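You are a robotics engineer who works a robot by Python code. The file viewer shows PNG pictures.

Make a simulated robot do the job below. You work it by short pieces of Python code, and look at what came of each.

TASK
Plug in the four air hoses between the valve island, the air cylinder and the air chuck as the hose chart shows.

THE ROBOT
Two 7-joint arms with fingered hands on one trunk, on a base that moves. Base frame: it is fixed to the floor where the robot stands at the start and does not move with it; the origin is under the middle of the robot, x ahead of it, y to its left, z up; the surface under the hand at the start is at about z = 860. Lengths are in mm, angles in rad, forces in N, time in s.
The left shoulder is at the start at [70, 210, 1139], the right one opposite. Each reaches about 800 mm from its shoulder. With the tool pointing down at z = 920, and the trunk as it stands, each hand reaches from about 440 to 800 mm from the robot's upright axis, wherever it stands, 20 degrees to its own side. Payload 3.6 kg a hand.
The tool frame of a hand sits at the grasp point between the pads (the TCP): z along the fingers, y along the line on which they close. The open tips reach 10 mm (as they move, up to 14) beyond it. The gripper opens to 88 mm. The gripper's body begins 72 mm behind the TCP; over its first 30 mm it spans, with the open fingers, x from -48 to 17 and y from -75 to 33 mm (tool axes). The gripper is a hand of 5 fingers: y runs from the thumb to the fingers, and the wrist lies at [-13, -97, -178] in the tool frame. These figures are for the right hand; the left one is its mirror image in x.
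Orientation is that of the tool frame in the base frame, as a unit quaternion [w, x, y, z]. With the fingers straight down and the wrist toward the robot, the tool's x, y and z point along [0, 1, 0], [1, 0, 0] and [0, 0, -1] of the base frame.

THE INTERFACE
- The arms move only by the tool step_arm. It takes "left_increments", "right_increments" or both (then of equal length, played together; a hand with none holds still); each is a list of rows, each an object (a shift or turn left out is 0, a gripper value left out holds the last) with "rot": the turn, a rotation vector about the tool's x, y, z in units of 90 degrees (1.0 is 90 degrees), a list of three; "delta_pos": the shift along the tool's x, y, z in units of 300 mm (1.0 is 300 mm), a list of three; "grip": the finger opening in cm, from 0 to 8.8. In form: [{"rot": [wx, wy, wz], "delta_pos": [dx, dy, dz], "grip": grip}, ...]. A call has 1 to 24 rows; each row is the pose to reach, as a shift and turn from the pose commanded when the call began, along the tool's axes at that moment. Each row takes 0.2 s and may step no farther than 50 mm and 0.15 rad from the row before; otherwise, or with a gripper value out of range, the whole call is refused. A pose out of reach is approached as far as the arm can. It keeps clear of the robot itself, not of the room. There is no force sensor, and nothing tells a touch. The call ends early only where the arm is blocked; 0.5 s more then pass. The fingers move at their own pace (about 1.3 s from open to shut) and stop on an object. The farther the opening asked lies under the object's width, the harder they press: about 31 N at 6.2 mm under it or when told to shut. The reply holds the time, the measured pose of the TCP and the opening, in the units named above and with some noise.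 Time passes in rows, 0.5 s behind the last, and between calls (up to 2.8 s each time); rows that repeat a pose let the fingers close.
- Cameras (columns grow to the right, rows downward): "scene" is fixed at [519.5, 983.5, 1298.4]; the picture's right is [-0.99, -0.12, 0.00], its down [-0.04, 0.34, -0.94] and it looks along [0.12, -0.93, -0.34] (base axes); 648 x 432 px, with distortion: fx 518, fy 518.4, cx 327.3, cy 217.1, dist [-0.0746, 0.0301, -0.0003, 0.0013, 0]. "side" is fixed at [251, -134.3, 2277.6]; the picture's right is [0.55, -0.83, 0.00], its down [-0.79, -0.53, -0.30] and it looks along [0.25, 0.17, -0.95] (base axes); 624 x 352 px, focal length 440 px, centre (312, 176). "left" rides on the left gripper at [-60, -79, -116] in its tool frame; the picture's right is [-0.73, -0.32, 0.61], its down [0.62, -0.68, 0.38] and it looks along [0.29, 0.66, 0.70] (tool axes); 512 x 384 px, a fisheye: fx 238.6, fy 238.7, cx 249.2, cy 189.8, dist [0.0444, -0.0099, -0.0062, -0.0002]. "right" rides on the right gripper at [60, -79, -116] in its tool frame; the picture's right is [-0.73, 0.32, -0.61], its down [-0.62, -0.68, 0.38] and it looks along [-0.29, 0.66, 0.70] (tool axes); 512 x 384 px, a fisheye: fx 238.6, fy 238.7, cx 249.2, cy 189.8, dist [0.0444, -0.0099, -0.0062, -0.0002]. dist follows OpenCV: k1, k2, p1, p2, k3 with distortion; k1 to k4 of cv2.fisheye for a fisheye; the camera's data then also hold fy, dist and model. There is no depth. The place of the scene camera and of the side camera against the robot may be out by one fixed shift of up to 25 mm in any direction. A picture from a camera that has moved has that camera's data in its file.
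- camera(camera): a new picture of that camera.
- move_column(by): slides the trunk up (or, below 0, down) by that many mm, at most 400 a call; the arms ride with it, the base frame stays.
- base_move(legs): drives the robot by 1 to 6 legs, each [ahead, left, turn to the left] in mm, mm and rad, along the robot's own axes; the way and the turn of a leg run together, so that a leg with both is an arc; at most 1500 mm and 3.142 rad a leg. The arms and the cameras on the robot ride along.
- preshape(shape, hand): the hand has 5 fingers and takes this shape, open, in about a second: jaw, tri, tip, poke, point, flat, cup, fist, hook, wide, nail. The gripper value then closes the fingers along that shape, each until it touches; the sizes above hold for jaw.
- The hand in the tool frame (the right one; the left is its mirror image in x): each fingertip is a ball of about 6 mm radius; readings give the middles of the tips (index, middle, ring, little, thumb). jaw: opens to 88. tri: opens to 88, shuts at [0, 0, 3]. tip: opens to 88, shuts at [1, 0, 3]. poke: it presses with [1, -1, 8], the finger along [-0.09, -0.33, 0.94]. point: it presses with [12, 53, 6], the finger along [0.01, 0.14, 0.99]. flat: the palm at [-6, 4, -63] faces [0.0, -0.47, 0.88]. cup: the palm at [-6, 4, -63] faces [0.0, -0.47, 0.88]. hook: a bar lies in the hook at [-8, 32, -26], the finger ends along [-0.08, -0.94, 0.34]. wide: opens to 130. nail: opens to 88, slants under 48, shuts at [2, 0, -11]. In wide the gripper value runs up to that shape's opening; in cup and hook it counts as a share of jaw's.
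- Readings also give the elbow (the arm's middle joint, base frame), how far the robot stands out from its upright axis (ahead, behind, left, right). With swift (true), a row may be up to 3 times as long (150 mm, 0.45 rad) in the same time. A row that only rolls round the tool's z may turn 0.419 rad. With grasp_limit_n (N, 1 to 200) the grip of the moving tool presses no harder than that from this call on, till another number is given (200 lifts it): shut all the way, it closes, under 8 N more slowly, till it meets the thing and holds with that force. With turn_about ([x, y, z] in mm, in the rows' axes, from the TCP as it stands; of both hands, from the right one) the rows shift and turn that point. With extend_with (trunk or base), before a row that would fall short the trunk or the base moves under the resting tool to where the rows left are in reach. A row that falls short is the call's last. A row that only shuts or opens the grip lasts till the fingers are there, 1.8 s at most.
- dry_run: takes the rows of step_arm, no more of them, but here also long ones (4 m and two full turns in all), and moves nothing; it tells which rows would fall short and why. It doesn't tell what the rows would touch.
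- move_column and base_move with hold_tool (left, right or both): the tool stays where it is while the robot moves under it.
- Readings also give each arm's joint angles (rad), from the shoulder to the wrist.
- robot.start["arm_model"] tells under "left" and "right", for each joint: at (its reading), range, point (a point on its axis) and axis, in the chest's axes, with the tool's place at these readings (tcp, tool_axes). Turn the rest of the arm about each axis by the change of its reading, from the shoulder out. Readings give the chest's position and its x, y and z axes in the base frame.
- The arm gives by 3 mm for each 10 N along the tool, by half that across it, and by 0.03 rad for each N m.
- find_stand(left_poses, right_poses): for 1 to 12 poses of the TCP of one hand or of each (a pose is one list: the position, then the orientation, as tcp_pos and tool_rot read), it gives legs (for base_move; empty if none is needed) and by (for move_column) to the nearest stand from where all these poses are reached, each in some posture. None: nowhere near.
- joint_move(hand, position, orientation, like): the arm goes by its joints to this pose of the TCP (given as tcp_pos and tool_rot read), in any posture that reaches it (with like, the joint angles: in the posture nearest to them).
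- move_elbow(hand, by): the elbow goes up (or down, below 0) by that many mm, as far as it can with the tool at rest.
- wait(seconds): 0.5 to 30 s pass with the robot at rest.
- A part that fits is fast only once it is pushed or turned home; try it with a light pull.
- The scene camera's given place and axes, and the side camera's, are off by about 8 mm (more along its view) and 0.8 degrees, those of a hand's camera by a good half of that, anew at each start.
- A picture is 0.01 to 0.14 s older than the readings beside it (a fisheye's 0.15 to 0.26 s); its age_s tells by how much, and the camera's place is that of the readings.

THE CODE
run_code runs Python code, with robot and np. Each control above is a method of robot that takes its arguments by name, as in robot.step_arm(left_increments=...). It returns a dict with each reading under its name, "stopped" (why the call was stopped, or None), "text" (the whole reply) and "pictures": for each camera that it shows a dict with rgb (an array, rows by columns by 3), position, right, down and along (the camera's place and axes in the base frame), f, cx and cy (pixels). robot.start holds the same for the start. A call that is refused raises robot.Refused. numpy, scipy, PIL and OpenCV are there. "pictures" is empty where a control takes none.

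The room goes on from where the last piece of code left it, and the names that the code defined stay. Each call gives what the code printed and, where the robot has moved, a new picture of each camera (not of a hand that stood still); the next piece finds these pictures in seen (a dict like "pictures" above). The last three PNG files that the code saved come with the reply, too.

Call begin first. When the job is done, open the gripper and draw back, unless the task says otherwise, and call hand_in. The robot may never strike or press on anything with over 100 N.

Request:
begin()

```text
The code runs in /workdir/runs/start0.
clock: 0.0
left_tcp_pos: [547.6, 226.5, 1154.4]
left_tool_rot: [-0.001, 0.706, 0.708, 0.0]
left_opening: 87.7
left_shape: jaw
left_fingertips: [[-4.8, 48.8, 2.3], [7.9, 49.8, 2.5], [23.2, 49.6, 0.3], [36.4, 47.4, -15.9], [-0.1, -50.5, 0.8]]
left_joint angles: [2.117, 0.922, -1.665, 1.766, 1.475, -1.412, 0.857]
left_elbow: [248.4, 436.7, 1242.5]
right_tcp_pos: [526.8, -244.7, 1154.3]
right_tool_rot: [-0.001, 0.707, 0.707, -0.001]
right_opening: 87.5
right_shape: jaw
right_fingertips: [[4.9, 49.0, 2.1], [-8.9, 49.9, 2.6], [-23.2, 49.5, -0.3], [-35.5, 48.4, -16.3], [0.8, -50.2, 0.9]]
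right_joint angles: [-0.375, 2.384, 0.607, 1.833, 1.866, -0.955, 0.787]
right_elbow: [177.2, -409.7, 1349.4]
trunk travel left (down, up): [-675.0, 265.0]
robot x, y, heading: [-1.3, -3.6, -0.001]
stands out: [611.0, 267.0, 505.0, 488.0]
chest position: [2.7, 0.7, 1140.3]
chest axes: [[1.0, 0.0, -0.0026], [0.0, 1.0, -0.0001], [0.0026, 0.0001, 1.0]]
at 0 s; pictures: scene, right, left, side
```

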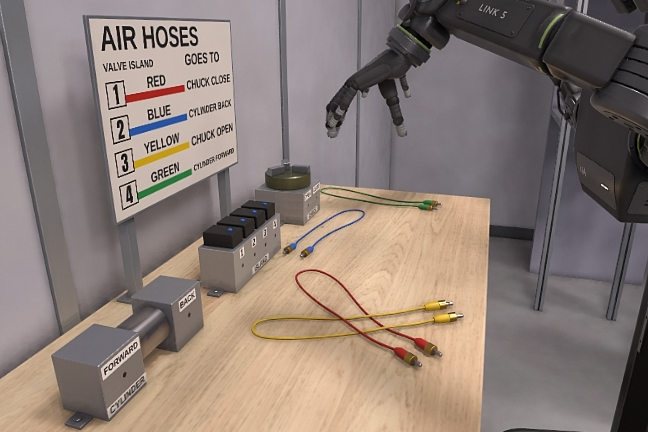

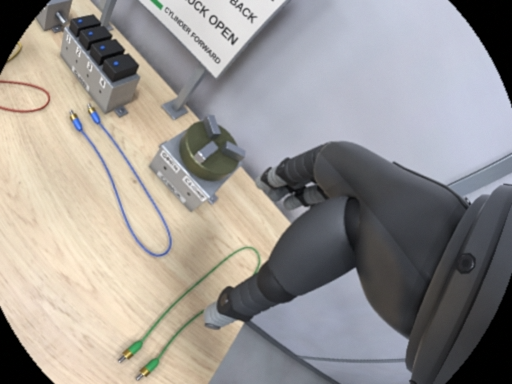

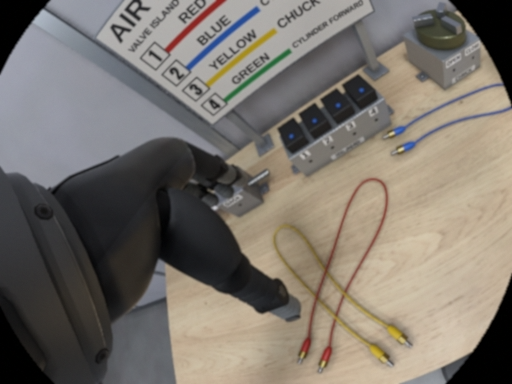

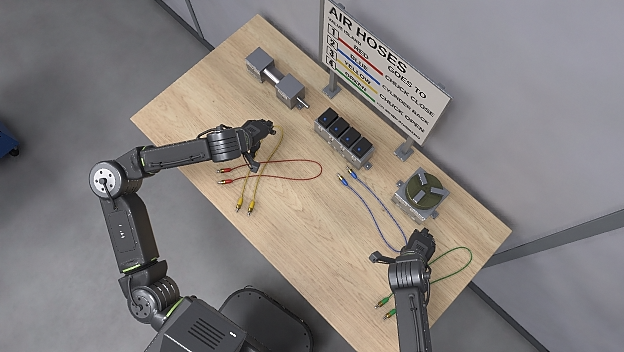

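```python
import numpy as np, cv2, json
from PIL import Image
s=robot.start
for k,v in s.items():
    if k=='pictures':
        for c,p in v.items():
            print(c,{kk:(vv if kk!='rgb' else vv.shape) for kk,vv in p.items()})
    elif k!='text': print(k,v)
def up(img,name,box=None,sc=3):
    if box is not None: img=img[box[1]:box[3],box[0]:box[2]]
    Image.fromarray(cv2.resize(img,None,fx=sc,fy=sc,interpolation=cv2.INTER_CUBIC)).save(name)
P=s['pictures']
up(P['scene']['rgb'],'a.png',(30,150,490,432),3)
up(P['side']['rgb'],'b.png',(200,30,520,330),4)
```

```text
stopped None
clock 0.0
left_tcp_pos [547.6, 226.5, 1154.4]
left_tool_rot [-0.001, 0.706, 0.708, 0.0]
left_opening 87.7
left_shape jaw
left_fingertips [[-4.8, 48.8, 2.3], [7.9, 49.8, 2.5], [23.2, 49.6, 0.3], [36.4, 47.4, -15.9], [-0.1, -50.5, 0.8]]
left_joint angles [2.117, 0.922, -1.665, 1.766, 1.475, -1.412, 0.857]
left_elbow [248.4, 436.7, 1242.5]
right_tcp_pos [526.8, -244.7, 1154.3]
right_tool_rot [-0.001, 0.707, 0.707, -0.001]
right_opening 87.5
right_shape jaw
right_fingertips [[4.9, 49.0, 2.1], [-8.9, 49.9, 2.6], [-23.2, 49.5, -0.3], [-35.5, 48.4, -16.3], [0.8, -50.2, 0.9]]
right_joint angles [-0.375, 2.384, 0.607, 1.833, 1.866, -0.955, 0.787]
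right_elbow [177.2, -409.7, 1349.4]
trunk travel left (down, up) [-675.0, 265.0]
robot x, y, heading [-1.3, -3.6, -0.001]
stands out [611.0, 267.0, 505.0, 488.0]
chest position [2.7, 0.7, 1140.3]
chest axes [[1.0, 0.0, -0.0026], [0.0, 1.0, -0.0001], [0.0026, 0.0001, 1.0]]
scene {'position': array([ 519.5,  983.5, 1298.4]), 'right': array([-0.9923, -0.1239,  0.    ]), 'down': array([-0.0419,  0.3358, -0.941 ]), 'along': array([ 0.1166, -0.9338, -0.3384]), 'f': 518.0, 'cx': 327.3, 'cy': 217.1, 'fy': 518.4, 'dist': array([-0.0746,  0.0301, -0.0003,  0.0013,  0.    ]), 'model': 'radial', 'age_s': 0.114, 'rgb': (432, 648, 3)}
right {'position': array([ 449. , -183.6, 1272. ]), 'right': array([ 0.3239, -0.726 ,  0.6067]), 'down': array([-0.6812, -0.6239, -0.3829]), 'along': array([ 0.6565, -0.2892, -0.6966]), 'f': 238.6, 'cx': 249.2, 'cy': 189.8, 'fy': 238.7, 'dist': array([ 0.0444, -0.0099, -0.0062, -0.0002]), 'model': 'fisheye', 'age_s': 0.258, 'rgb': (384, 512, 3)}
left {'position': array([ 468.1,  167.5, 1269.7]), 'right': array([-0.3222, -0.7266, -0.6068]), 'down': array([-0.6822,  0.6226, -0.3832]), 'along': array([ 0.6563,  0.2906, -0.6963]), 'f': 238.6, 'cx': 249.2, 'cy': 189.8, 'fy': 238.7, 'dist': array([ 0.0444, -0.0099, -0.0062, -0.0002]), 'model': 'fisheye', 'age_s': 0.225, 'rgb': (384, 512, 3)}
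side {'position': array([ 251. , -134.3, 2277.6]), 'right': array([ 0.5531, -0.8331,  0.    ]), 'down': array([-0.7937, -0.5269, -0.304 ]), 'along': array([ 0.2533,  0.1681, -0.9527]), 'f': 439.7, 'cx': 312.0, 'cy': 176.0, 'age_s': 0.065, 'rgb': (352, 624, 3)}
arm_model {'left': {'at': [2.11656, 0.92153, -1.66435, 1.76627, 1.4755, -1.41249, 0.85626], 'range': [[-1.15192, 2.96706], [-0.40143, 2.56563], [-2.56563, 2.56563], [0.03491, 2.51327], [-2.86234, 2.86234], [-1.41372, 1.41372], [-3.00197, 3.00197]], 'point': [[67.1, 142.3, 0.3], [67.1, 210.2, 0.3], [114.5, 283.5, 29.3], [246.4, 437.1, 106.7], [322.3, 387.0, 142.4], [443.4, 239.4, 195.1], [476.6, 239.4, 151.3]], 'axis': [[0.0, -1.0, -0.0001], [-0.5213, 0.0, 0.8534], [-0.5159, -0.7966, -0.3152], [0.4555, 0.0566, -0.8884], [-0.6115, 0.7452, -0.266], [-0.6008, -0.656, -0.4568], [-0.6049, -0.0006, 0.7963]], 'slides': [False, False, False, False, False, False, False], 'tcp': [540.9, 226.9, 17.6], 'tool_axes': [[-0.0011, 1.0, -0.0001], [1.0, 0.0011, 0.0039], [0.0039, -0.0001, -1.0]]}, 'right': {'at': [-0.37507, 2.38447, 0.6072, 1.83277, 1.86611, -0.9547, 0.78697], 'range': [[-1.15192, 2.96706], [-0.40143, 2.56563], [-2.56563, 2.56563], [0.03491, 2.51327], [-2.86234, 2.86234], [-1.41372, 1.41372], [-3.00197, 3.00197]], 'point': [[67.1, -142.4, 0.3], [67.1, -210.3, 0.3], [91.4, -273.6, 62.6], [174.6, -409.0, 209.9], [264.2, -371.3, 219.0], [424.3, -256.7, 196.9], [457.5, -256.7, 153.2]], 'axis': [[0.0, -1.0, -0.0001], [-0.9314, 0.0, 0.364], [0.2646, -0.6869, 0.6769], [-0.3261, 0.5968, 0.7331], [0.8081, 0.5784, -0.1115], [0.5642, -0.7057, 0.4285], [0.605, 0.0003, -0.7962]], 'slides': [False, False, False, False, False, False, False], 'tcp': [521.8, -244.1, 19.5], 'tool_axes': [[-0.0005, 1.0, 0.0], [1.0, 0.0005, 0.004], [0.004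, 0.0, -1.0]]}}
at 0 s; pictures: a.png, b.png
```

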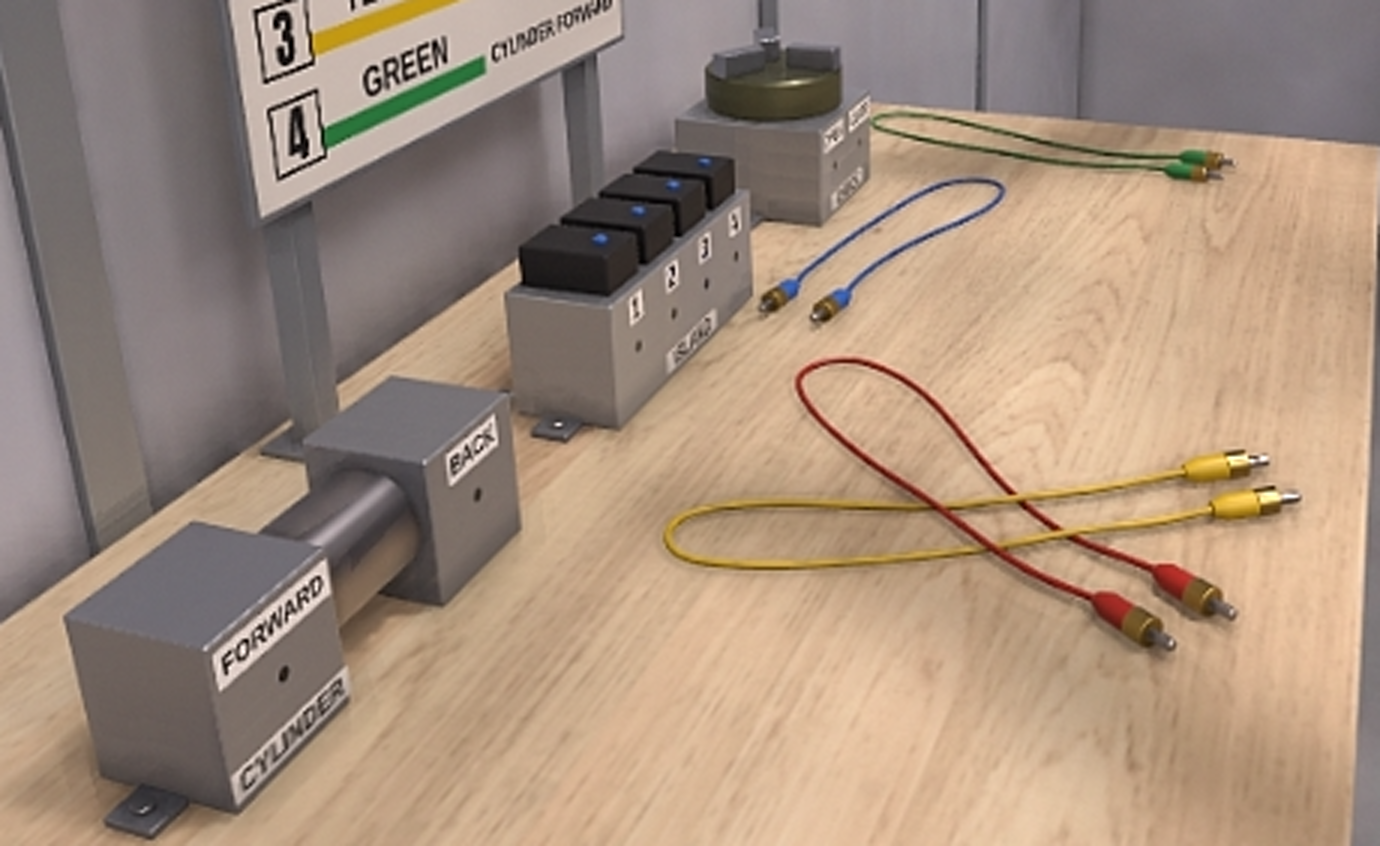

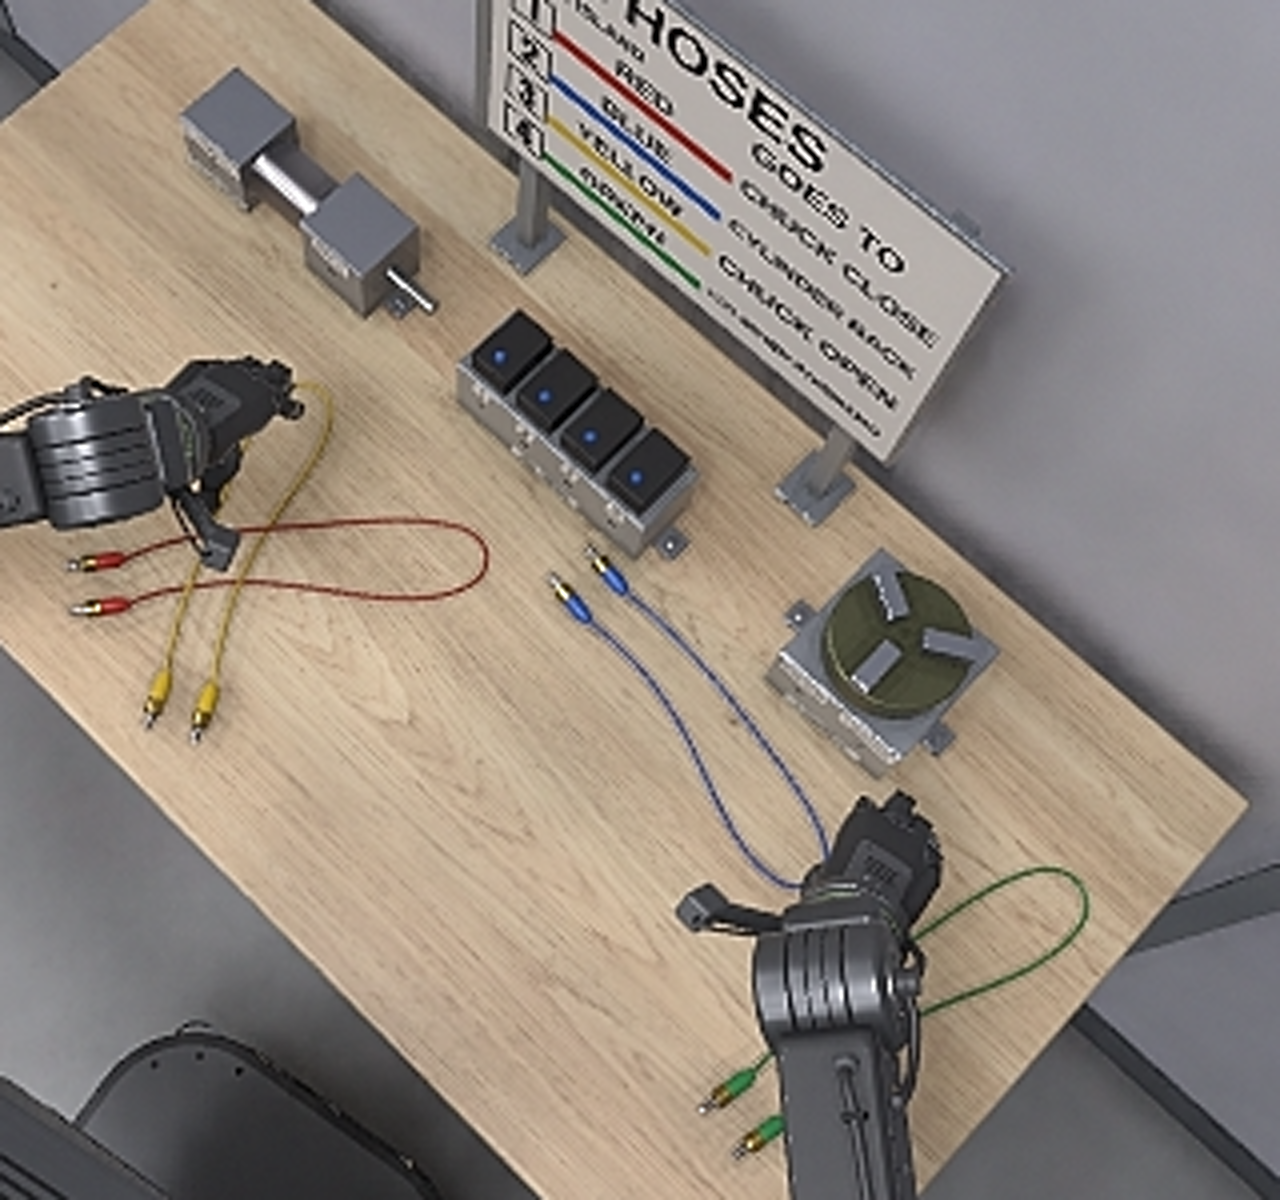

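```python
from scipy.spatial.transform import Rotation as Rot
from scipy.optimize import least_squares
def camR(p): return np.array([p['right'],p['down'],p['along']],float)  # rows
def Kmat(p): return np.array([[p['f'],0,p['cx']],[0,p.get('fy',p['f']),p['cy']],[0,0,1.]])
def projc(p,Xc):
    Xc=np.atleast_2d(Xc).astype(float)
    m=p.get('model')
    fx=p['f'];fy=p.get('fy',fx)
    if m=='fisheye':
        r=np.hypot(Xc[:,0],Xc[:,1]); th=np.arctan2(r,Xc[:,2]); k=p['dist']
        thd=th*(1+k[0]*th**2+k[1]*th**4+k[2]*th**6+k[3]*th**8)
        sc=thd/np.maximum(r,1e-9)
        return np.c_[fx*Xc[:,0]*sc+p['cx'],fy*Xc[:,1]*sc+p['cy']]
    x=Xc[:,0]/Xc[:,2];y=Xc[:,1]/Xc[:,2]
    if m=='radial':
        k1,k2,p1,p2,k3=p['dist'];r2=x*x+y*y;d=1+k1*r2+k2*r2**2+k3*r2**3
        x,y=x*d+2*p1*x*y+p2*(r2+2*x*x),y*d+p1*(r2+2*y*y)+2*p2*x*y
    return np.c_[fx*x+p['cx'],fy*y+p['cy']]
def proj(p,X):
    return projc(p,(np.atleast_2d(X)-p['position'])@camR(p).T)
def rayc(p,uv):
    m=p.get('model');fx=p['f'];fy=p.get('fy',fx)
    x=(uv[0]-p['cx'])/fx;y=(uv[1]-p['cy'])/fy
    if m=='fisheye':
        thd=np.hypot(x,y);k=p['dist'];th=thd
        for _ in range(20): th=thd/(1+k[0]*th**2+k[1]*th**4+k[2]*th**6+k[3]*th**8)
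        return np.array([np.sin(th)*x/max(thd,1e-9),np.sin(th)*y/max(thd,1e-9),np.cos(th)])
    if m=='radial':
        u=cv2.undistortPoints(np.array([[uv]],float),Kmat(p),np.array(p['dist']))[0,0];x,y=u
    d=np.array([x,y,1.]);return d/np.linalg.norm(d)
def ray(p,uv): return camR(p).T@rayc(p,uv)
def onz(p,uv,z):
    d=ray(p,uv);return p['position']+d*(z-p['position'][2])/d[2]
def tri(obs):
    A=np.zeros((3,3));b=np.zeros(3)
    for p,uv in obs:
        d=ray(p,uv);M=np.eye(3)-np.outer(d,d);A+=M;b+=M@p['position']
    X=np.linalg.solve(A,b)
    return X,[np.round(proj(p,X)[0]-np.array(uv),1) for p,uv in obs]
np.set_printoptions(precision=2,suppress=True,linewidth=160)
def view(img,name,box=None,sc=4,marks=None,grid=20):
    if box is None: box=(0,0,img.shape[1],img.shape[0])
    box=[int(max(0,box[0])),int(max(0,box[1])),int(min(img.shape[1],box[2])),int(min(img.shape[0],box[3]))]
    im=cv2.resize(np.ascontiguousarray(img[box[1]:box[3],box[0]:box[2]]),None,fx=sc,fy=sc,interpolation=cv2.INTER_CUBIC)
    if grid:
        for u in range((box[0]//grid+1)*grid,box[2],grid):
            x=int((u-box[0]+.5)*sc);cv2.line(im,(x,0),(x,8),(255,0,255),1);cv2.putText(im,str(u),(x-12,20),0,.4,(255,0,255),1)
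        for v in range((box[1]//grid+1)*grid,box[3],grid):
            y=int((v-box[1]+.5)*sc);cv2.line(im,(0,y),(8,y),(255,0,255),1);cv2.putText(im,str(v),(10,y+4),0,.4,(255,0,255),1)
    if marks is not None:
        for m in marks:
            cv2.drawMarker(im,(int((m[0]-box[0]+.5)*sc),int((m[1]-box[1]+.5)*sc)),(0,255,255),cv2.MARKER_CROSS,9,1)
    if name: Image.fromarray(im).save(name)
    return im
view(P['scene']['rgb'],'a.png',(290,265,470,380),7)
view(P['left']['rgb'],'b.png',(200,0,512,384),3)
view(P['right']['rgb'],'c.png',(0,0,300,384),3)
sc=P['scene'];sd=P['side']
f1=lambda x,y:(30+x/3-.33,150+y/3-.33)
f2=lambda x,y:(200+x/4-.37,30+y/4-.37)
for n,a,b in [('blue1tip',(763,310),(590,550)),('blue2tip',(815,320),(553,578)),('red1',(1170,642),(70,566)),('red2',(1232,612),(75,610)),('y1',(1298,495),(148,722)),('y2',(1268,460),(195,738)),('g1',(1222,176),(702,1108)),('g2',(1232,162),(738,1154)),('led1',(600,238),(499,357)),('led4',(706,161),(636,477))]:
    print(n,tri([(sc,f1(*a)),(sd,f2(*b))]))
```

```text
blue1tip (array([722.43,  32.83, 870.45]), [array([2.4, 0.8]), array([ 0.8, -1.3])])
blue2tip (array([684.2 ,  45.35, 870.77]), [array([2.5, 0.8]), array([ 0.8, -1.3])])
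red1 (array([465.06, 387.01, 877.1 ]), [array([2.5, 0.6]), array([ 0.8, -0.7])])
red2 (array([436.03, 360.07, 877.1 ]), [array([2.1, 0.5]), array([ 0.7, -0.6])])
y1 (array([393.12, 251.84, 878.92]), [array([2.2, 0.4]), array([ 0.8, -0.7])])
y2 (array([404.21, 212.51, 877.14]), [array([2.3, 0.5]), array([ 0.9, -0.8])])
g1 (array([ 389.29, -280.91,  874.89]), [array([3.1, 0.6]), array([ 1.7, -2. ])])
g2 (array([ 376.72, -321.21,  874.49]), [array([3.4, 0.7]), array([ 1.9, -2.3])])
led1 (array([787.81, 171.27, 972.59]), [array([2.6, 1.1]), array([ 0.6, -1.4])])
led4 (array([760.54,  23.2 , 972.32]), [array([2.2, 0.9]), array([ 0.7, -1.4])])
at 0 s; pictures: a.png, b.png, c.png
```

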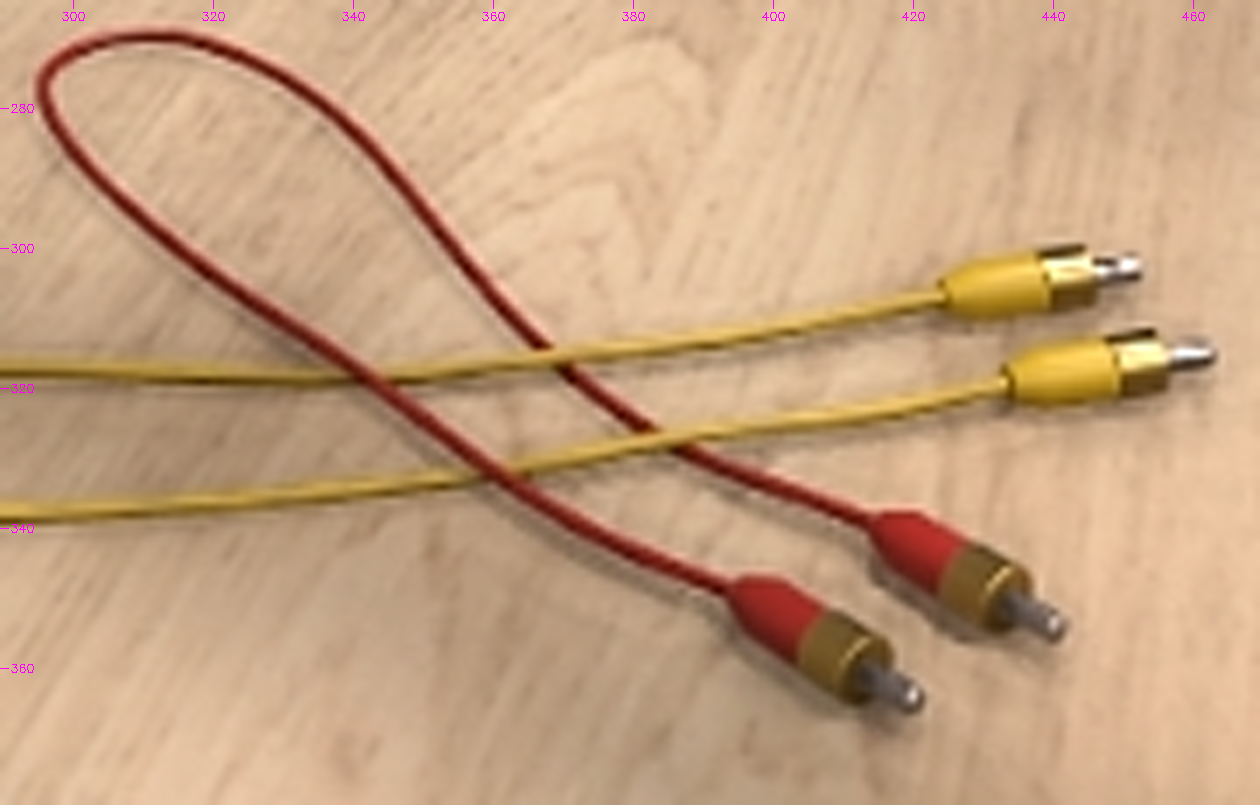

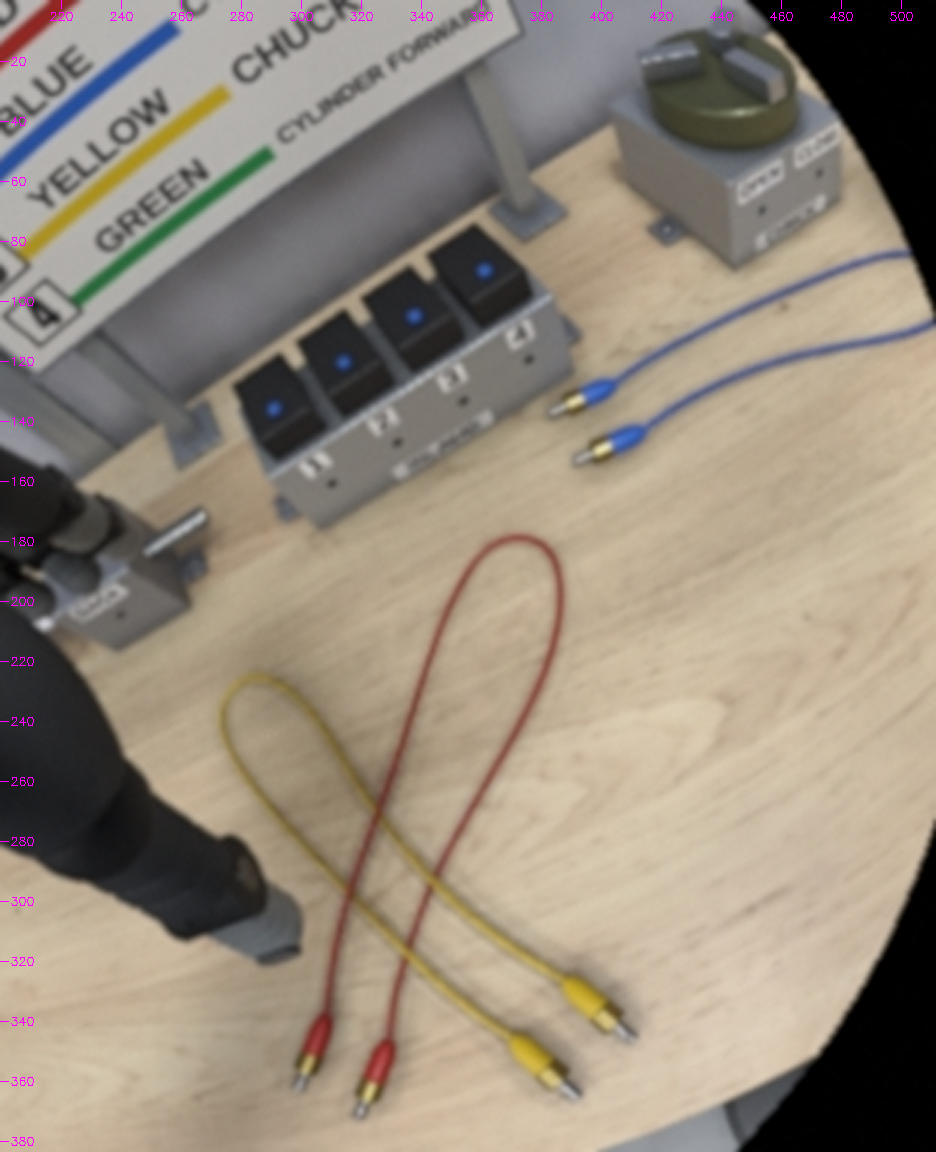

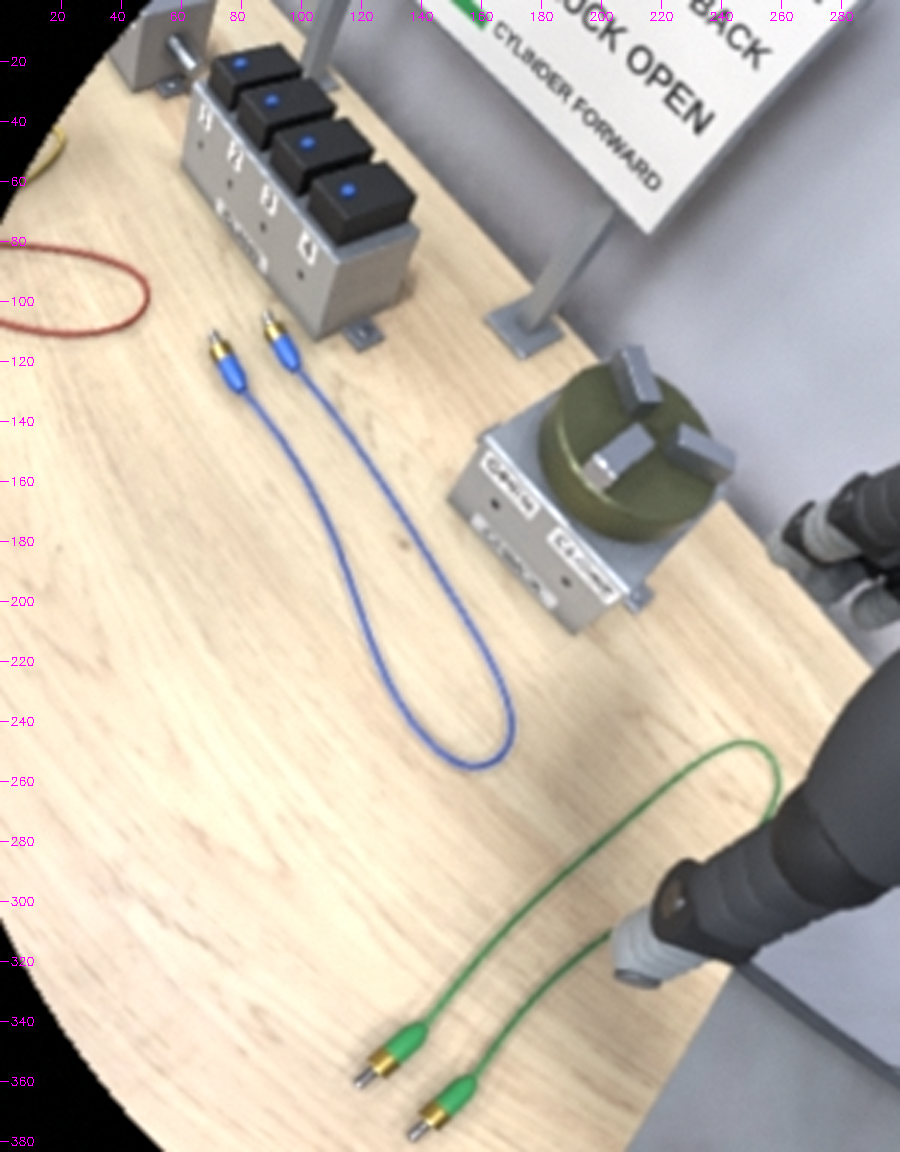

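```python
L=P['left'];Rr=P['right']
fl=lambda x,y:(200+x/3-.33,y/3-.33)
fr=lambda x,y:(x/3-.33,y/3-.33)
pts={'i1':((332,483),(200,145),(638,346)),'i2':((397,442),(229,183),(674,313)),'i3':((463,401),(263,226),(707,283)),'i4':((529,359),(301,274),(736,256)),'open':((762,210),(495,504),(835,165)),'close':((819,174),(566,581),(859,143)),
'b1':((551,414),(268,314),(763,310)),'b2':((576,462),(215,333),(815,320))}
for n,(a,b,c) in pts.items():
    print(n,tri([(L,fl(*a)),(Rr,fr(*b))]),tri([(L,fl(*a)),(Rr,fr(*b)),(sc,f1(*c))]))
print('back',tri([(L,fl(121,614)),(sc,f1(477,494))]))
for n,a in [('r1tip',(299,1088)),('r1back',(325,1015)),('r2tip',(359,1114)),('r2back',(388,1042)),('y1tip',(579,1097)),('y1back',(514,1039)),('y2tip',(635,1036)),('y2back',(565,981))]:
    print(n,onz(L,fl(*a),868))
for n,a in [('b1tip',(268,312)),('b1back',(297,371)),('b2tip',(213,330)),('b2back',(243,393)),('g1tip',(356,1085)),('g1back',(425,1025)),('g2tip',(410,1138)),('g2back',(474,1077))]:
    print(n,onz(Rr,fr(*a),868))
for a in [(236,810),(350,705),(441,603),(520,530),(615,426),(753,293),(820,224),(871,183)]: print(a,onz(sc,f1(*a),866))
print(onz(sc,f1(284,674),910),onz(sc,f1(477,494),910))
```

```text
i1 (array([758.13, 177.36, 910.65]), [array([0.5, 0.7]), array([ 0.5, -0.6])]) (array([764.99, 179.6 , 907.53]), [array([-1.4,  0. ]), array([ 2.2, -1.1]), array([3.4, 1.7])])
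i2 (array([749.88, 129.29, 910.64]), [array([0.5, 0.6]), array([ 0.5, -0.5])]) (array([756.12, 130.76, 907.98]), [array([-1.4, -0.1]), array([ 2.1, -1.1]), array([3.2, 1.6])])
i3 (array([742.55,  81.08, 909.12]), [array([0.4, 0.4]), array([ 0.3, -0.4])]) (array([747.45,  81.67, 907.89]), [array([-1.3, -0.4]), array([ 1.8, -1.1]), array([2.8, 1.6])])
i4 (array([734.57,  31.98, 908.21]), [array([0.4, 0.5]), array([ 0.3, -0.4])]) (array([739.23,  32.18, 907.33]), [array([-1.2, -0.5]), array([ 1.9, -1.2]), array([2.8, 1.6])])
open (array([ 701.95, -167.36,  903.56]), [array([0.5, 0.5]), array([ 0.4, -0.6])]) (array([ 704.12, -167.43,  906.3 ]), [array([-0.4, -1.1]), array([ 1.6, -2. ]), array([2.2, 1.8])])
close (array([ 692.08, -230.88,  901.36]), [array([0.3, 0.3]), array([ 0.2, -0.4])]) (array([ 694.02, -230.59,  904.76]), [array([-0.5, -1.4]), array([ 1.3, -1.9]), array([2.1, 1.8])])
b1 (array([716.64,  39.1 , 874.36]), [array([0.1, 0.1]), array([ 0.1, -0.1])]) (array([720.87,  39.37, 872.81]), [array([-1.3, -0.6]), array([ 1.4, -0.7]), array([2.4, 1.1])])
b2 (array([679.4 ,  51.31, 873.29]), [array([0.2, 0.2]), array([ 0.2, -0.2])]) (array([682.92,  51.42, 872.79]), [array([-1.1, -0.7]), array([ 1.4, -1. ]), array([2.6, 1.2])])
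back (array([799.92, 354.17, 907.22]), [array([-1.1, -1.5]), array([2. , 1.8])])
r1tip [460.98 387.78 868.  ]
r1back [494.65 353.71 868.  ]
r2tip [432.94 359.94 868.  ]
r2back [464.53 326.23 868.  ]
y1tip [388.89 247.81 868.  ]
y1back [434.2  263.66 868.  ]
y2tip [402.96 209.2  868.  ]
y2back [447.9  226.49 868.  ]
b1tip [721.71  43.84 868.  ]
b1back [702.53  -5.95 868.  ]
b2tip [682.37  57.07 868.  ]
b2back [663.82   5.71 868.  ]
g1tip [ 385.17 -278.83  868.  ]
g1back [ 432.64 -296.62  868.  ]
g2tip [ 371.26 -316.83  868.  ]
g2back [ 418.64 -333.75  868.  ]
(236, 810) [839.91 532.64 866.  ]
(350, 705) [823.68 463.41 866.  ]
(441, 603) [814.19 383.73 866.  ]
(520, 530) [798.93 314.88 866.  ]
(615, 426) [782.79 196.86 866.  ]
(753, 293) [743.31  -9.17 866.  ]
(820, 224) [ 719.47 -152.17  866.  ]
(871, 183) [ 693.   -255.52  866.  ]
[828.16 501.69 910.  ] [802.77 354.2  910.  ]
at 0 s; pictures: none, as the robot has not moved
```

```python
AM=s['arm_model']
def q2R(q): return Rot.from_quat([q[1],q[2],q[3],q[0]]).as_matrix()
def R2q(R):
    q=Rot.from_matrix(R).as_quat();return [float(q[3]),float(q[0]),float(q[1]),float(q[2])]
def rv(v): return Rot.from_rotvec(v).as_matrix()
def rodr(a,t):
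    K=np.array([[0,-a[2],a[1]],[a[2],0,-a[0]],[-a[1],a[0],0]]);return np.eye(3)+np.sin(t)*K+(1-np.cos(t))*K@K
for h in AM:
    AM[h]={k:np.array(v,float) for k,v in AM[h].items()}
    AM[h]['axis']/=np.linalg.norm(AM[h]['axis'],axis=1)[:,None]
def fk(h,q,full=False):
    m=AM[h];R=np.eye(3);t=np.zeros(3);pts=[];axs=[]
    for i in range(7):
        pts.append(R@m['point'][i]+t);axs.append(R@m['axis'][i])
        Ri=rodr(m['axis'][i],q[i]-m['at'][i]);ti=m['point'][i]-Ri@m['point'][i]
        t=R@ti+t;R=R@Ri
    p=R@m['tcp']+t;Rt=R@m['tool_axes'].T
    return (p,Rt,np.array(pts),np.array(axs)) if full else (p,Rt)
def ik(h,p,R,q0,margin=0.05,it=60):
    m=AM[h];lo=m['range'][:,0]+margin;hi=m['range'][:,1]-margin;q=np.clip(np.array(q0,float),lo,hi)
    for _ in range(it):
        pp,RR,pts,axs=fk(h,q,True)
        e=np.r_[(p-pp)/300,Rot.from_matrix(R@RR.T).as_rotvec()]
        if np.linalg.norm(e)<1e-3: return q,True
        J=np.r_[np.cross(axs,pp-pts).T/300,axs.T]
        act=np.ones(7,bool)
        for _2 in range(3):
            Ja=J*act;dq=Ja.T@np.linalg.solve(Ja@Ja.T+1e-3*np.eye(6),e)
            bad=((q<=lo+1e-6)&(dq<0))|((q>=hi-1e-6)&(dq>0))
            if not bad.any():break
            act&=~bad
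        dq*=min(1,0.4/max(np.abs(dq).max(),1e-9));q=np.clip(q+dq,lo,hi)
    return q,False
ST={'r':s}
def cur(h):
    r=ST['r'];return np.array(r[h+'_tcp_pos'],float),q2R(r[h+'_tool_rot'])
CMD={h:cur(h) for h in ('left','right')}
for a in [(0,650),(250,890),(500,1140)]: print('front',onz(sd,f2(*a),860))
for a in [(1248,803),(1000,1115),(310,0)]: print(onz(sd,f2(*a),860))
print([onz(sd,a,860) for a in [(130,121),(258,14)]])
print('base front',onz(sd,f2(200,1030),200),onz(sd,f2(430,1190),200))
r=robot.preshape(shape='tri',hand='right');ST['r']=r;print(r['text'])
r=robot.preshape(shape='tip',hand='left');ST['r']=r;print(r['text'])
print(r.keys())
```

```text
front [372.83 397.64 860.  ]
front [325.94 107.33 860.  ]
front [ 276.62 -163.98  860.  ]
[ 832.55 -528.39  860.  ]
[ 505.5  -475.46  860.  ]
[1039.54  547.55  860.  ]
[array([442.63, 762.82, 860.  ]), array([1056.67,  649.02,  860.  ])]
base front [199.03 174.66 200.  ] [ 200.63 -141.72  200.  ]
clock: 0.9
left_tcp_pos: [547.8, 226.4, 1154.8]
left_tool_rot: [-0.001, 0.706, 0.708, 0.0]
left_opening: 87.7
left_shape: jaw
left_fingertips: [[-4.8, 48.8, 2.3], [7.9, 49.8, 2.5], [23.2, 49.6, 0.3], [36.4, 47.4, -15.9], [-0.1, -50.5, 0.8]]
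left_joint angles: [2.117, 0.92, -1.663, 1.763, 1.477, -1.414, 0.855]
left_elbow: [248.4, 436.7, 1242.5]
right_tcp_pos: [527.0, -244.7, 1154.7]
right_tool_rot: [-0.001, 0.707, 0.707, -0.001]
right_opening: 86.4
right_shape: tri
right_fingertips: [[7.0, 49.2, 1.9], [-7.1, 49.4, 2.4], [-21.1, -6.8, -42.2], [-30.6, -7.0, -46.0], [0.8, -50.2, 0.9]]
right_joint angles: [-0.377, 2.386, 0.607, 1.829, 1.868, -0.956, 0.785]
right_elbow: [177.2, -409.7, 1349.4]
trunk travel left (down, up): [-675.0, 265.0]
robot x, y, heading: [-1.3, -3.6, -0.001]
stands out: [611.0, 267.0, 505.0, 488.0]
chest position: [2.7, 0.7, 1140.3]
chest axes: [[1.0, 0.0, -0.0025], [0.0, 1.0, -0.0001], [0.0025, 0.0001, 1.0]]
clock: 1.8
left_tcp_pos: [547.8, 226.5, 1154.7]
left_tool_rot: [-0.001, 0.706, 0.708, 0.0]
left_opening: 87.1
left_shape: tip
left_fingertips: [[-0.9, 49.1, 1.5], [7.5, -3.4, -35.0], [21.6, -6.7, -41.9], [30.8, -6.6, -47.2], [-0.1, -50.5, 0.8]]
left_joint angles: [2.117, 0.92, -1.663, 1.765, 1.477, -1.414, 0.855]
left_elbow: [248.4, 436.7, 1242.5]
right_tcp_pos: [527.1, -244.7, 1154.7]
right_tool_rot: [-0.001, 0.707, 0.707, -0.001]
right_opening: 86.4
right_shape: tri
right_fingertips: [[7.0, 49.2, 1.9], [-7.1, 49.4, 2.4], [-21.5, -6.1, -45.3], [-29.9, -7.5, -52.0], [0.8, -50.2, 0.9]]
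right_joint angles: [-0.377, 2.386, 0.609, 1.829, 1.869, -0.956, 0.784]
right_elbow: [177.2, -409.7, 1349.4]
trunk travel left (down, up): [-675.0, 265.0]
robot x, y, heading: [-1.3, -3.6, -0.001]
stands out: [604.0, 267.0, 505.0, 488.0]
chest position: [2.7, 0.7, 1140.3]
chest axes: [[1.0, 0.0, -0.0025], [0.0, 1.0, 0.0], [0.0025, 0.0, 1.0]]
dict_keys(['stopped', 'text', 'clock', 'left_tcp_pos', 'left_tool_rot', 'left_opening', 'left_shape', 'left_fingertips', 'left_joint angles', 'left_elbow', 'right_tcp_pos', 'right_tool_rot', 'right_opening', 'right_shape', 'right_fingertips', 'right_joint angles', 'right_elbow', 'trunk travel left (down, up)', 'robot x, y, heading', 'stands out', 'chest position', 'chest axes', 'pictures'])
at 2 s; pictures: scene, side
```

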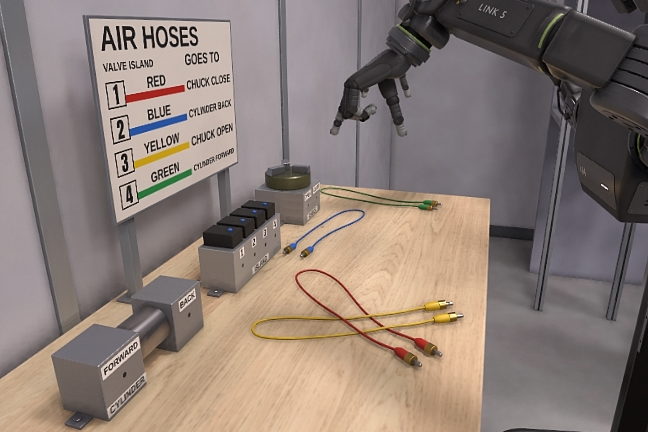

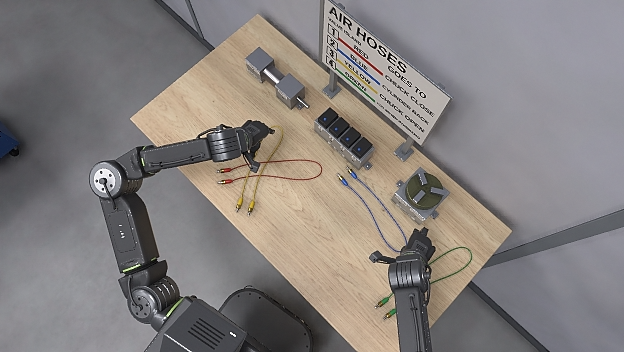

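```python
Z=np.array([0,0,1.])
def azv(a): a=np.radians(a);return np.array([np.cos(a),np.sin(a),0])
def graspR(h,az,t,opt='A'):
    u=azv(az);t=np.radians(t)
    z=np.sin(t)*u-np.cos(t)*Z; f=np.cos(t)*u+np.sin(t)*Z
    sg=(1 if h=='right' else -1)*(1 if opt=='A' else -1)
    x=sg*f; return np.c_[x,np.cross(z,x),z]
rng=np.random.default_rng(0)
def ikm(h,p,R,n=6,q0=None):
    m=AM[h]
    seeds=([q0] if q0 is not None else [])+[m['at'],AM['left']['at'] if h=='right' and False else m['at']*0.8]+[rng.uniform(m['range'][:,0],m['range'][:,1]) for _ in range(n)]
    for sd_ in seeds:
        q,ok=ik(h,p,R,sd_,it=30)
        if ok: return q
    return None
import time
t0=time.time()
for dz in (-230,-380):
  for t in (10,25):
    print('dz',dz,'tilt',t,' rows x=350..700; cols y=100..-600')
    for x in range(350,701,70):
        print(x,''.join('#' if ikm('right',np.array([x,y,dz]),graspR('right',0,t),3) is not None else '.' for y in range(100,-601,-100)))
print(time.time()-t0)
print('chest bottom',ray(sc,(630,222)),[sc['position']+ray(sc,a)*(983-yy)/-ray(sc,a)[1] for a,yy in [((630,222),100),((577,170),100),((600,210),80)]])
```

```text
dz -230 tilt 10  rows x=350..700; cols y=100..-600
350 ..#..###
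420 .##.####
490 .#...###
560 ..#.####
630 ...#####
700 ....##..
dz -230 tilt 25  rows x=350..700; cols y=100..-600
350 ..#...##
420 .#....##
490 ..#.####
560 .....###
630 ..###.##
700 .....##.
dz -380 tilt 10  rows x=350..700; cols y=100..-600
350 .##...##
420 ..##.###
490 .....###
560 ..####.#
630 ..#.###.
700 ........
dz -380 tilt 25  rows x=350..700; cols y=100..-600
350 ....####
420 ....####
490 ....####
560 .#...#.#
630 ...####.
700 ....##..
20.600886821746826
chest bottom [-0.41 -0.86 -0.3 ] [array([101.26, 100.5 , 992.83]), array([ 205.19,  100.5 , 1081.7 ]), array([ 147.3,   80.5, 1006. ])]
at 2 s; pictures: none, as the robot has not moved
```

```python
def upd(r): ST['r']=r;return r
def sync(h=None):
    for k in ([h] if h else ['left','right']): CMD[k]=cur(k)
def mkrows(h,poses,grips=None):
    p0,R0=CMD[h];rows=[]
    for i,(p,R) in enumerate(poses):
        row={'delta_pos':[float(x) for x in R0.T@(p-p0)/300],'rot':[float(x) for x in Rot.from_matrix(R0.T@R).as_rotvec()/(np.pi/2)]}
        if grips is not None and grips[i] is not None: row['grip']=float(grips[i])/10
        rows.append(row)
    return rows
def interp(a,b,step=30,astep=0.11):
    (p0,R0),(p1,R1)=a,b;w=Rot.from_matrix(R0.T@R1).as_rotvec()
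    n=max(1,int(np.ceil(max(np.linalg.norm(p1-p0)/step,np.linalg.norm(w)/astep))))
    return [(p0+(p1-p0)*k/n,R0@rv(w*k/n)) for k in range(1,n+1)]
def perr(h):
    p,R=cur(h);return p-CMD[h][0],Rot.from_matrix(R@CMD[h][1].T).as_rotvec()
def play(h,poses,grip=None,verbose=True,**kw):
    for i in range(0,len(poses),22):
        ch=poses[i:i+22]
        r=upd(robot.step_arm(**{h+'_increments':mkrows(h,ch,[grip]*len(ch))},**kw))
        CMD[h]=(np.array(ch[-1][0],float),ch[-1][1])
        e,w=perr(h)
        if r['stopped'] or np.linalg.norm(e)>8 or np.linalg.norm(w)>0.08:
            print('!! STOP',r['stopped'],e,w);print(r['text']);sync(h);return False
    if verbose: print(h,'at',cur(h)[0],'err',e,np.degrees(w),'open',r[h+'_opening'],'q',np.array(r[h+'_joint angles']))
    return True
def go(h,p=None,R=None,grip=None,step=30,astep=0.11,**kw):
    p=CMD[h][0] if p is None else np.array(p,float);R=CMD[h][1] if R is None else R
    return play(h,interp(CMD[h],(p,R),step,astep),grip,**kw)
def dry(h,poses,show=True):
    r=robot.dry_run(**{h+'_increments':mkrows(h,poses)})
    if show: print(r['text'])
    return r
SHOTS=[]
def snap(c):
    r=robot.camera(camera=c)
    if 'left_tcp_pos' in r: upd(r)
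    p=dict(r['pictures'][c]);p['name']=c
    if c in('left','right'): p['tcp']=cur(c)
    p['base']=ST['r']['robot x, y, heading'];p['id']=len(SHOTS)
    SHOTS.append(p);return p
p=snap('right');print(ST['r']['text'])
for c in ('left','right'):
    pp=[snap(c) for _ in range(4)]
    for p in pp:
        t,R=p['tcp'];print(c,t,R.T@(p['position']-t),np.round((camR(p)@R).ravel(),4).tolist())
def Rdown(yaw,tx=0,ty=0):
    # fingers down, tool y at azimuth yaw, then turned about tool x and y (deg)
    y=azv(yaw);R=np.c_[np.cross(y,-Z),y,-Z]
    return R@rv([np.radians(tx),0,0])@rv([0,np.radians(ty),0])
r=dry('right',[(np.array([560,-100,1050.]),Rdown(20))]);print(r.keys())
r=dry('right',[(np.array([860,-100,1050.]),Rdown(20))]);print({k:v for k,v in r.items() if k!='text'})
```

```text
clock: 1.8
left_tcp_pos: [547.8, 226.5, 1154.7]
left_tool_rot: [-0.001, 0.706, 0.708, 0.0]
left_opening: 87.1
left_shape: tip
left_fingertips: [[-0.9, 49.1, 1.5], [7.5, -3.4, -35.0], [21.6, -6.7, -41.9], [30.8, -6.6, -47.2], [-0.1, -50.5, 0.8]]
left_joint angles: [2.117, 0.92, -1.663, 1.765, 1.477, -1.414, 0.855]
left_elbow: [248.4, 436.7, 1242.5]
right_tcp_pos: [527.1, -244.7, 1154.7]
right_tool_rot: [-0.001, 0.707, 0.707, -0.001]
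right_opening: 86.4
right_shape: tri
right_fingertips: [[7.0, 49.2, 1.9], [-7.1, 49.4, 2.4], [-21.5, -6.1, -45.3], [-29.9, -7.5, -52.0], [0.8, -50.2, 0.9]]
right_joint angles: [-0.377, 2.386, 0.609, 1.829, 1.869, -0.956, 0.784]
right_elbow: [177.2, -409.7, 1349.4]
trunk travel left (down, up): [-675.0, 265.0]
robot x, y, heading: [-1.3, -3.6, -0.001]
stands out: [604.0, 267.0, 505.0, 488.0]
chest position: [2.7, 0.7, 1140.3]
chest axes: [[1.0, 0.0, -0.0025], [0.0, 1.0, 0.0], [0.0025, 0.0, 1.0]]
left [ 547.8  226.5 1154.7] [ -58.61  -79.73 -115.47] [-0.7265, -0.3238, 0.6059, 0.6238, -0.6804, 0.3844, 0.2879, 0.6574, 0.6964]
left [ 547.8  226.5 1154.7] [ -58.61  -79.73 -115.47] [-0.7265, -0.3238, 0.6059, 0.6238, -0.6804, 0.3844, 0.2879, 0.6574, 0.6964]
left [ 547.8  226.5 1154.7] [ -58.61  -79.73 -115.47] [-0.7265, -0.3238, 0.6059, 0.6238, -0.6804, 0.3844, 0.2879, 0.6574, 0.6964]
left [ 547.8  226.5 1154.7] [ -58.61  -79.73 -115.47] [-0.7265, -0.3238, 0.6059, 0.6238, -0.6804, 0.3844, 0.2879, 0.6574, 0.6964]
right [ 527.1 -244.7 1154.7] [  61.    -78.03 -117.58] [-0.726, 0.3228, -0.6072, -0.6239, -0.6805, 0.3841, -0.2892, 0.6578, 0.6954]
right [ 527.1 -244.7 1154.7] [  61.    -78.03 -117.58] [-0.726, 0.3228, -0.6072, -0.6239, -0.6805, 0.3841, -0.2892, 0.6578, 0.6954]
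right [ 527.1 -244.7 1154.7] [  61.    -78.03 -117.58] [-0.726, 0.3228, -0.6072, -0.6239, -0.6805, 0.3841, -0.2892, 0.6578, 0.6954]
right [ 527.1 -244.7 1154.7] [  61.    -78.03 -117.58] [-0.726, 0.3228, -0.6072, -0.6239, -0.6805, 0.3841, -0.2892, 0.6578, 0.6954]
every row is in reach
right fingertips at the last pose, as now bent (base frame): [[604.0, -76.0, 1050.0], [609.0, -89.0, 1049.0], [561.0, -121.0, 1098.0], [563.0, -130.0, 1104.0], [513.0, -116.0, 1051.0]]
dict_keys(['stopped', 'text', 'every row is in reach', 'right fingertips at the last pose, as now bent (base frame)', 'pictures'])
right hand would fall short: row 1 (row 1: joint 1, 2 at its end (1 is at the shoulder); short by 220.0 mm and 0.209 rad; no clear posture reaches the last pose from here; it does with the base 200.0 mm ahead and 0.0 to the left; with extend_with the robot looks for a place from which the rows are in reach)
right fingertips at the last pose, as now bent (base frame): [[904.0, -76.0, 1051.0], [909.0, -89.0, 1050.0], [861.0, -121.0, 1099.0], [863.0, -130.0, 1105.0], [813.0, -116.0, 1052.0]]
{'stopped': None, 'right hand would fall short': 'row 1 (row 1: joint 1, 2 at its end (1 is at the shoulder); short by 220.0 mm and 0.209 rad; no clear posture reaches the last pose from here; it does with the base 200.0 mm ahead and 0.0 to the left; with extend_with the robot looks for a place from which the rows are in reach)', 'right fingertips at the last pose, as now bent (base frame)': [[904.0, -76.0, 1051.0], [909.0, -89.0, 1050.0], [861.0, -121.0, 1099.0], [863.0, -130.0, 1105.0], [813.0, -116.0, 1052.0]], 'pictures': {}}
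at 2 s; pictures: scene, side
```

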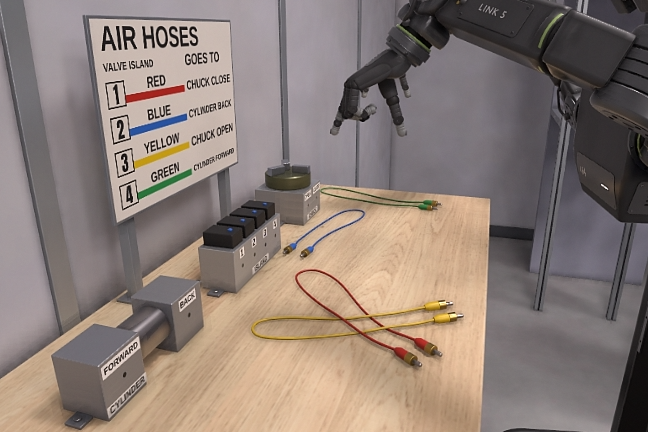

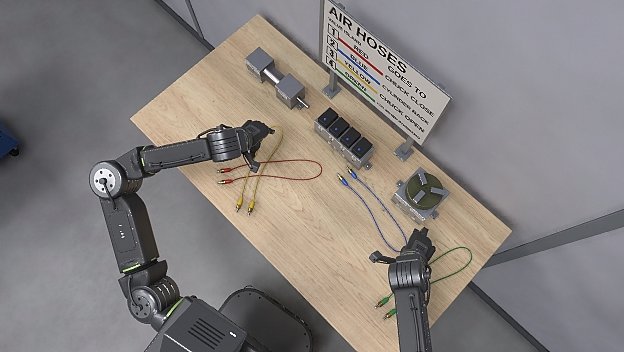

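```python
r=robot.camera(camera='left');print(r.keys())
path=interp(CMD['left'],(np.array([400,480,1100.]),Rdown(30)))+interp((np.array([400,480,1100.]),Rdown(30)),(np.array([170,600,1000.]),Rdown(40)))
path2=interp(path[-1],(np.array([150,600,720.]),Rdown(20,-20)))
print(len(path),len(path2))
dry('left',path[::2]+path2[::2]);
```

```text
dict_keys(['stopped', 'text', 'taken', 'pictures'])
20 10
left hand would fall short: row 4, 5, 6, 7, 8, 9, 10, 11, 12, 13, 14, 15 (row 4: joint 1, 3, 6 at its end (1 is at the shoulder); short by 16.0 mm and 0.035 rad; another posture of the arm reaches the last pose; with extend_with the robot looks for a place from which the rows are in reach)
left fingertips at the last pose, as now bent (base frame): [[195.0, 617.0, 760.0], [135.0, 603.0, 779.0], [125.0, 613.0, 785.0], [120.0, 622.0, 789.0], [107.0, 583.0, 731.0]]
at 2 s; pictures: scene, side
```

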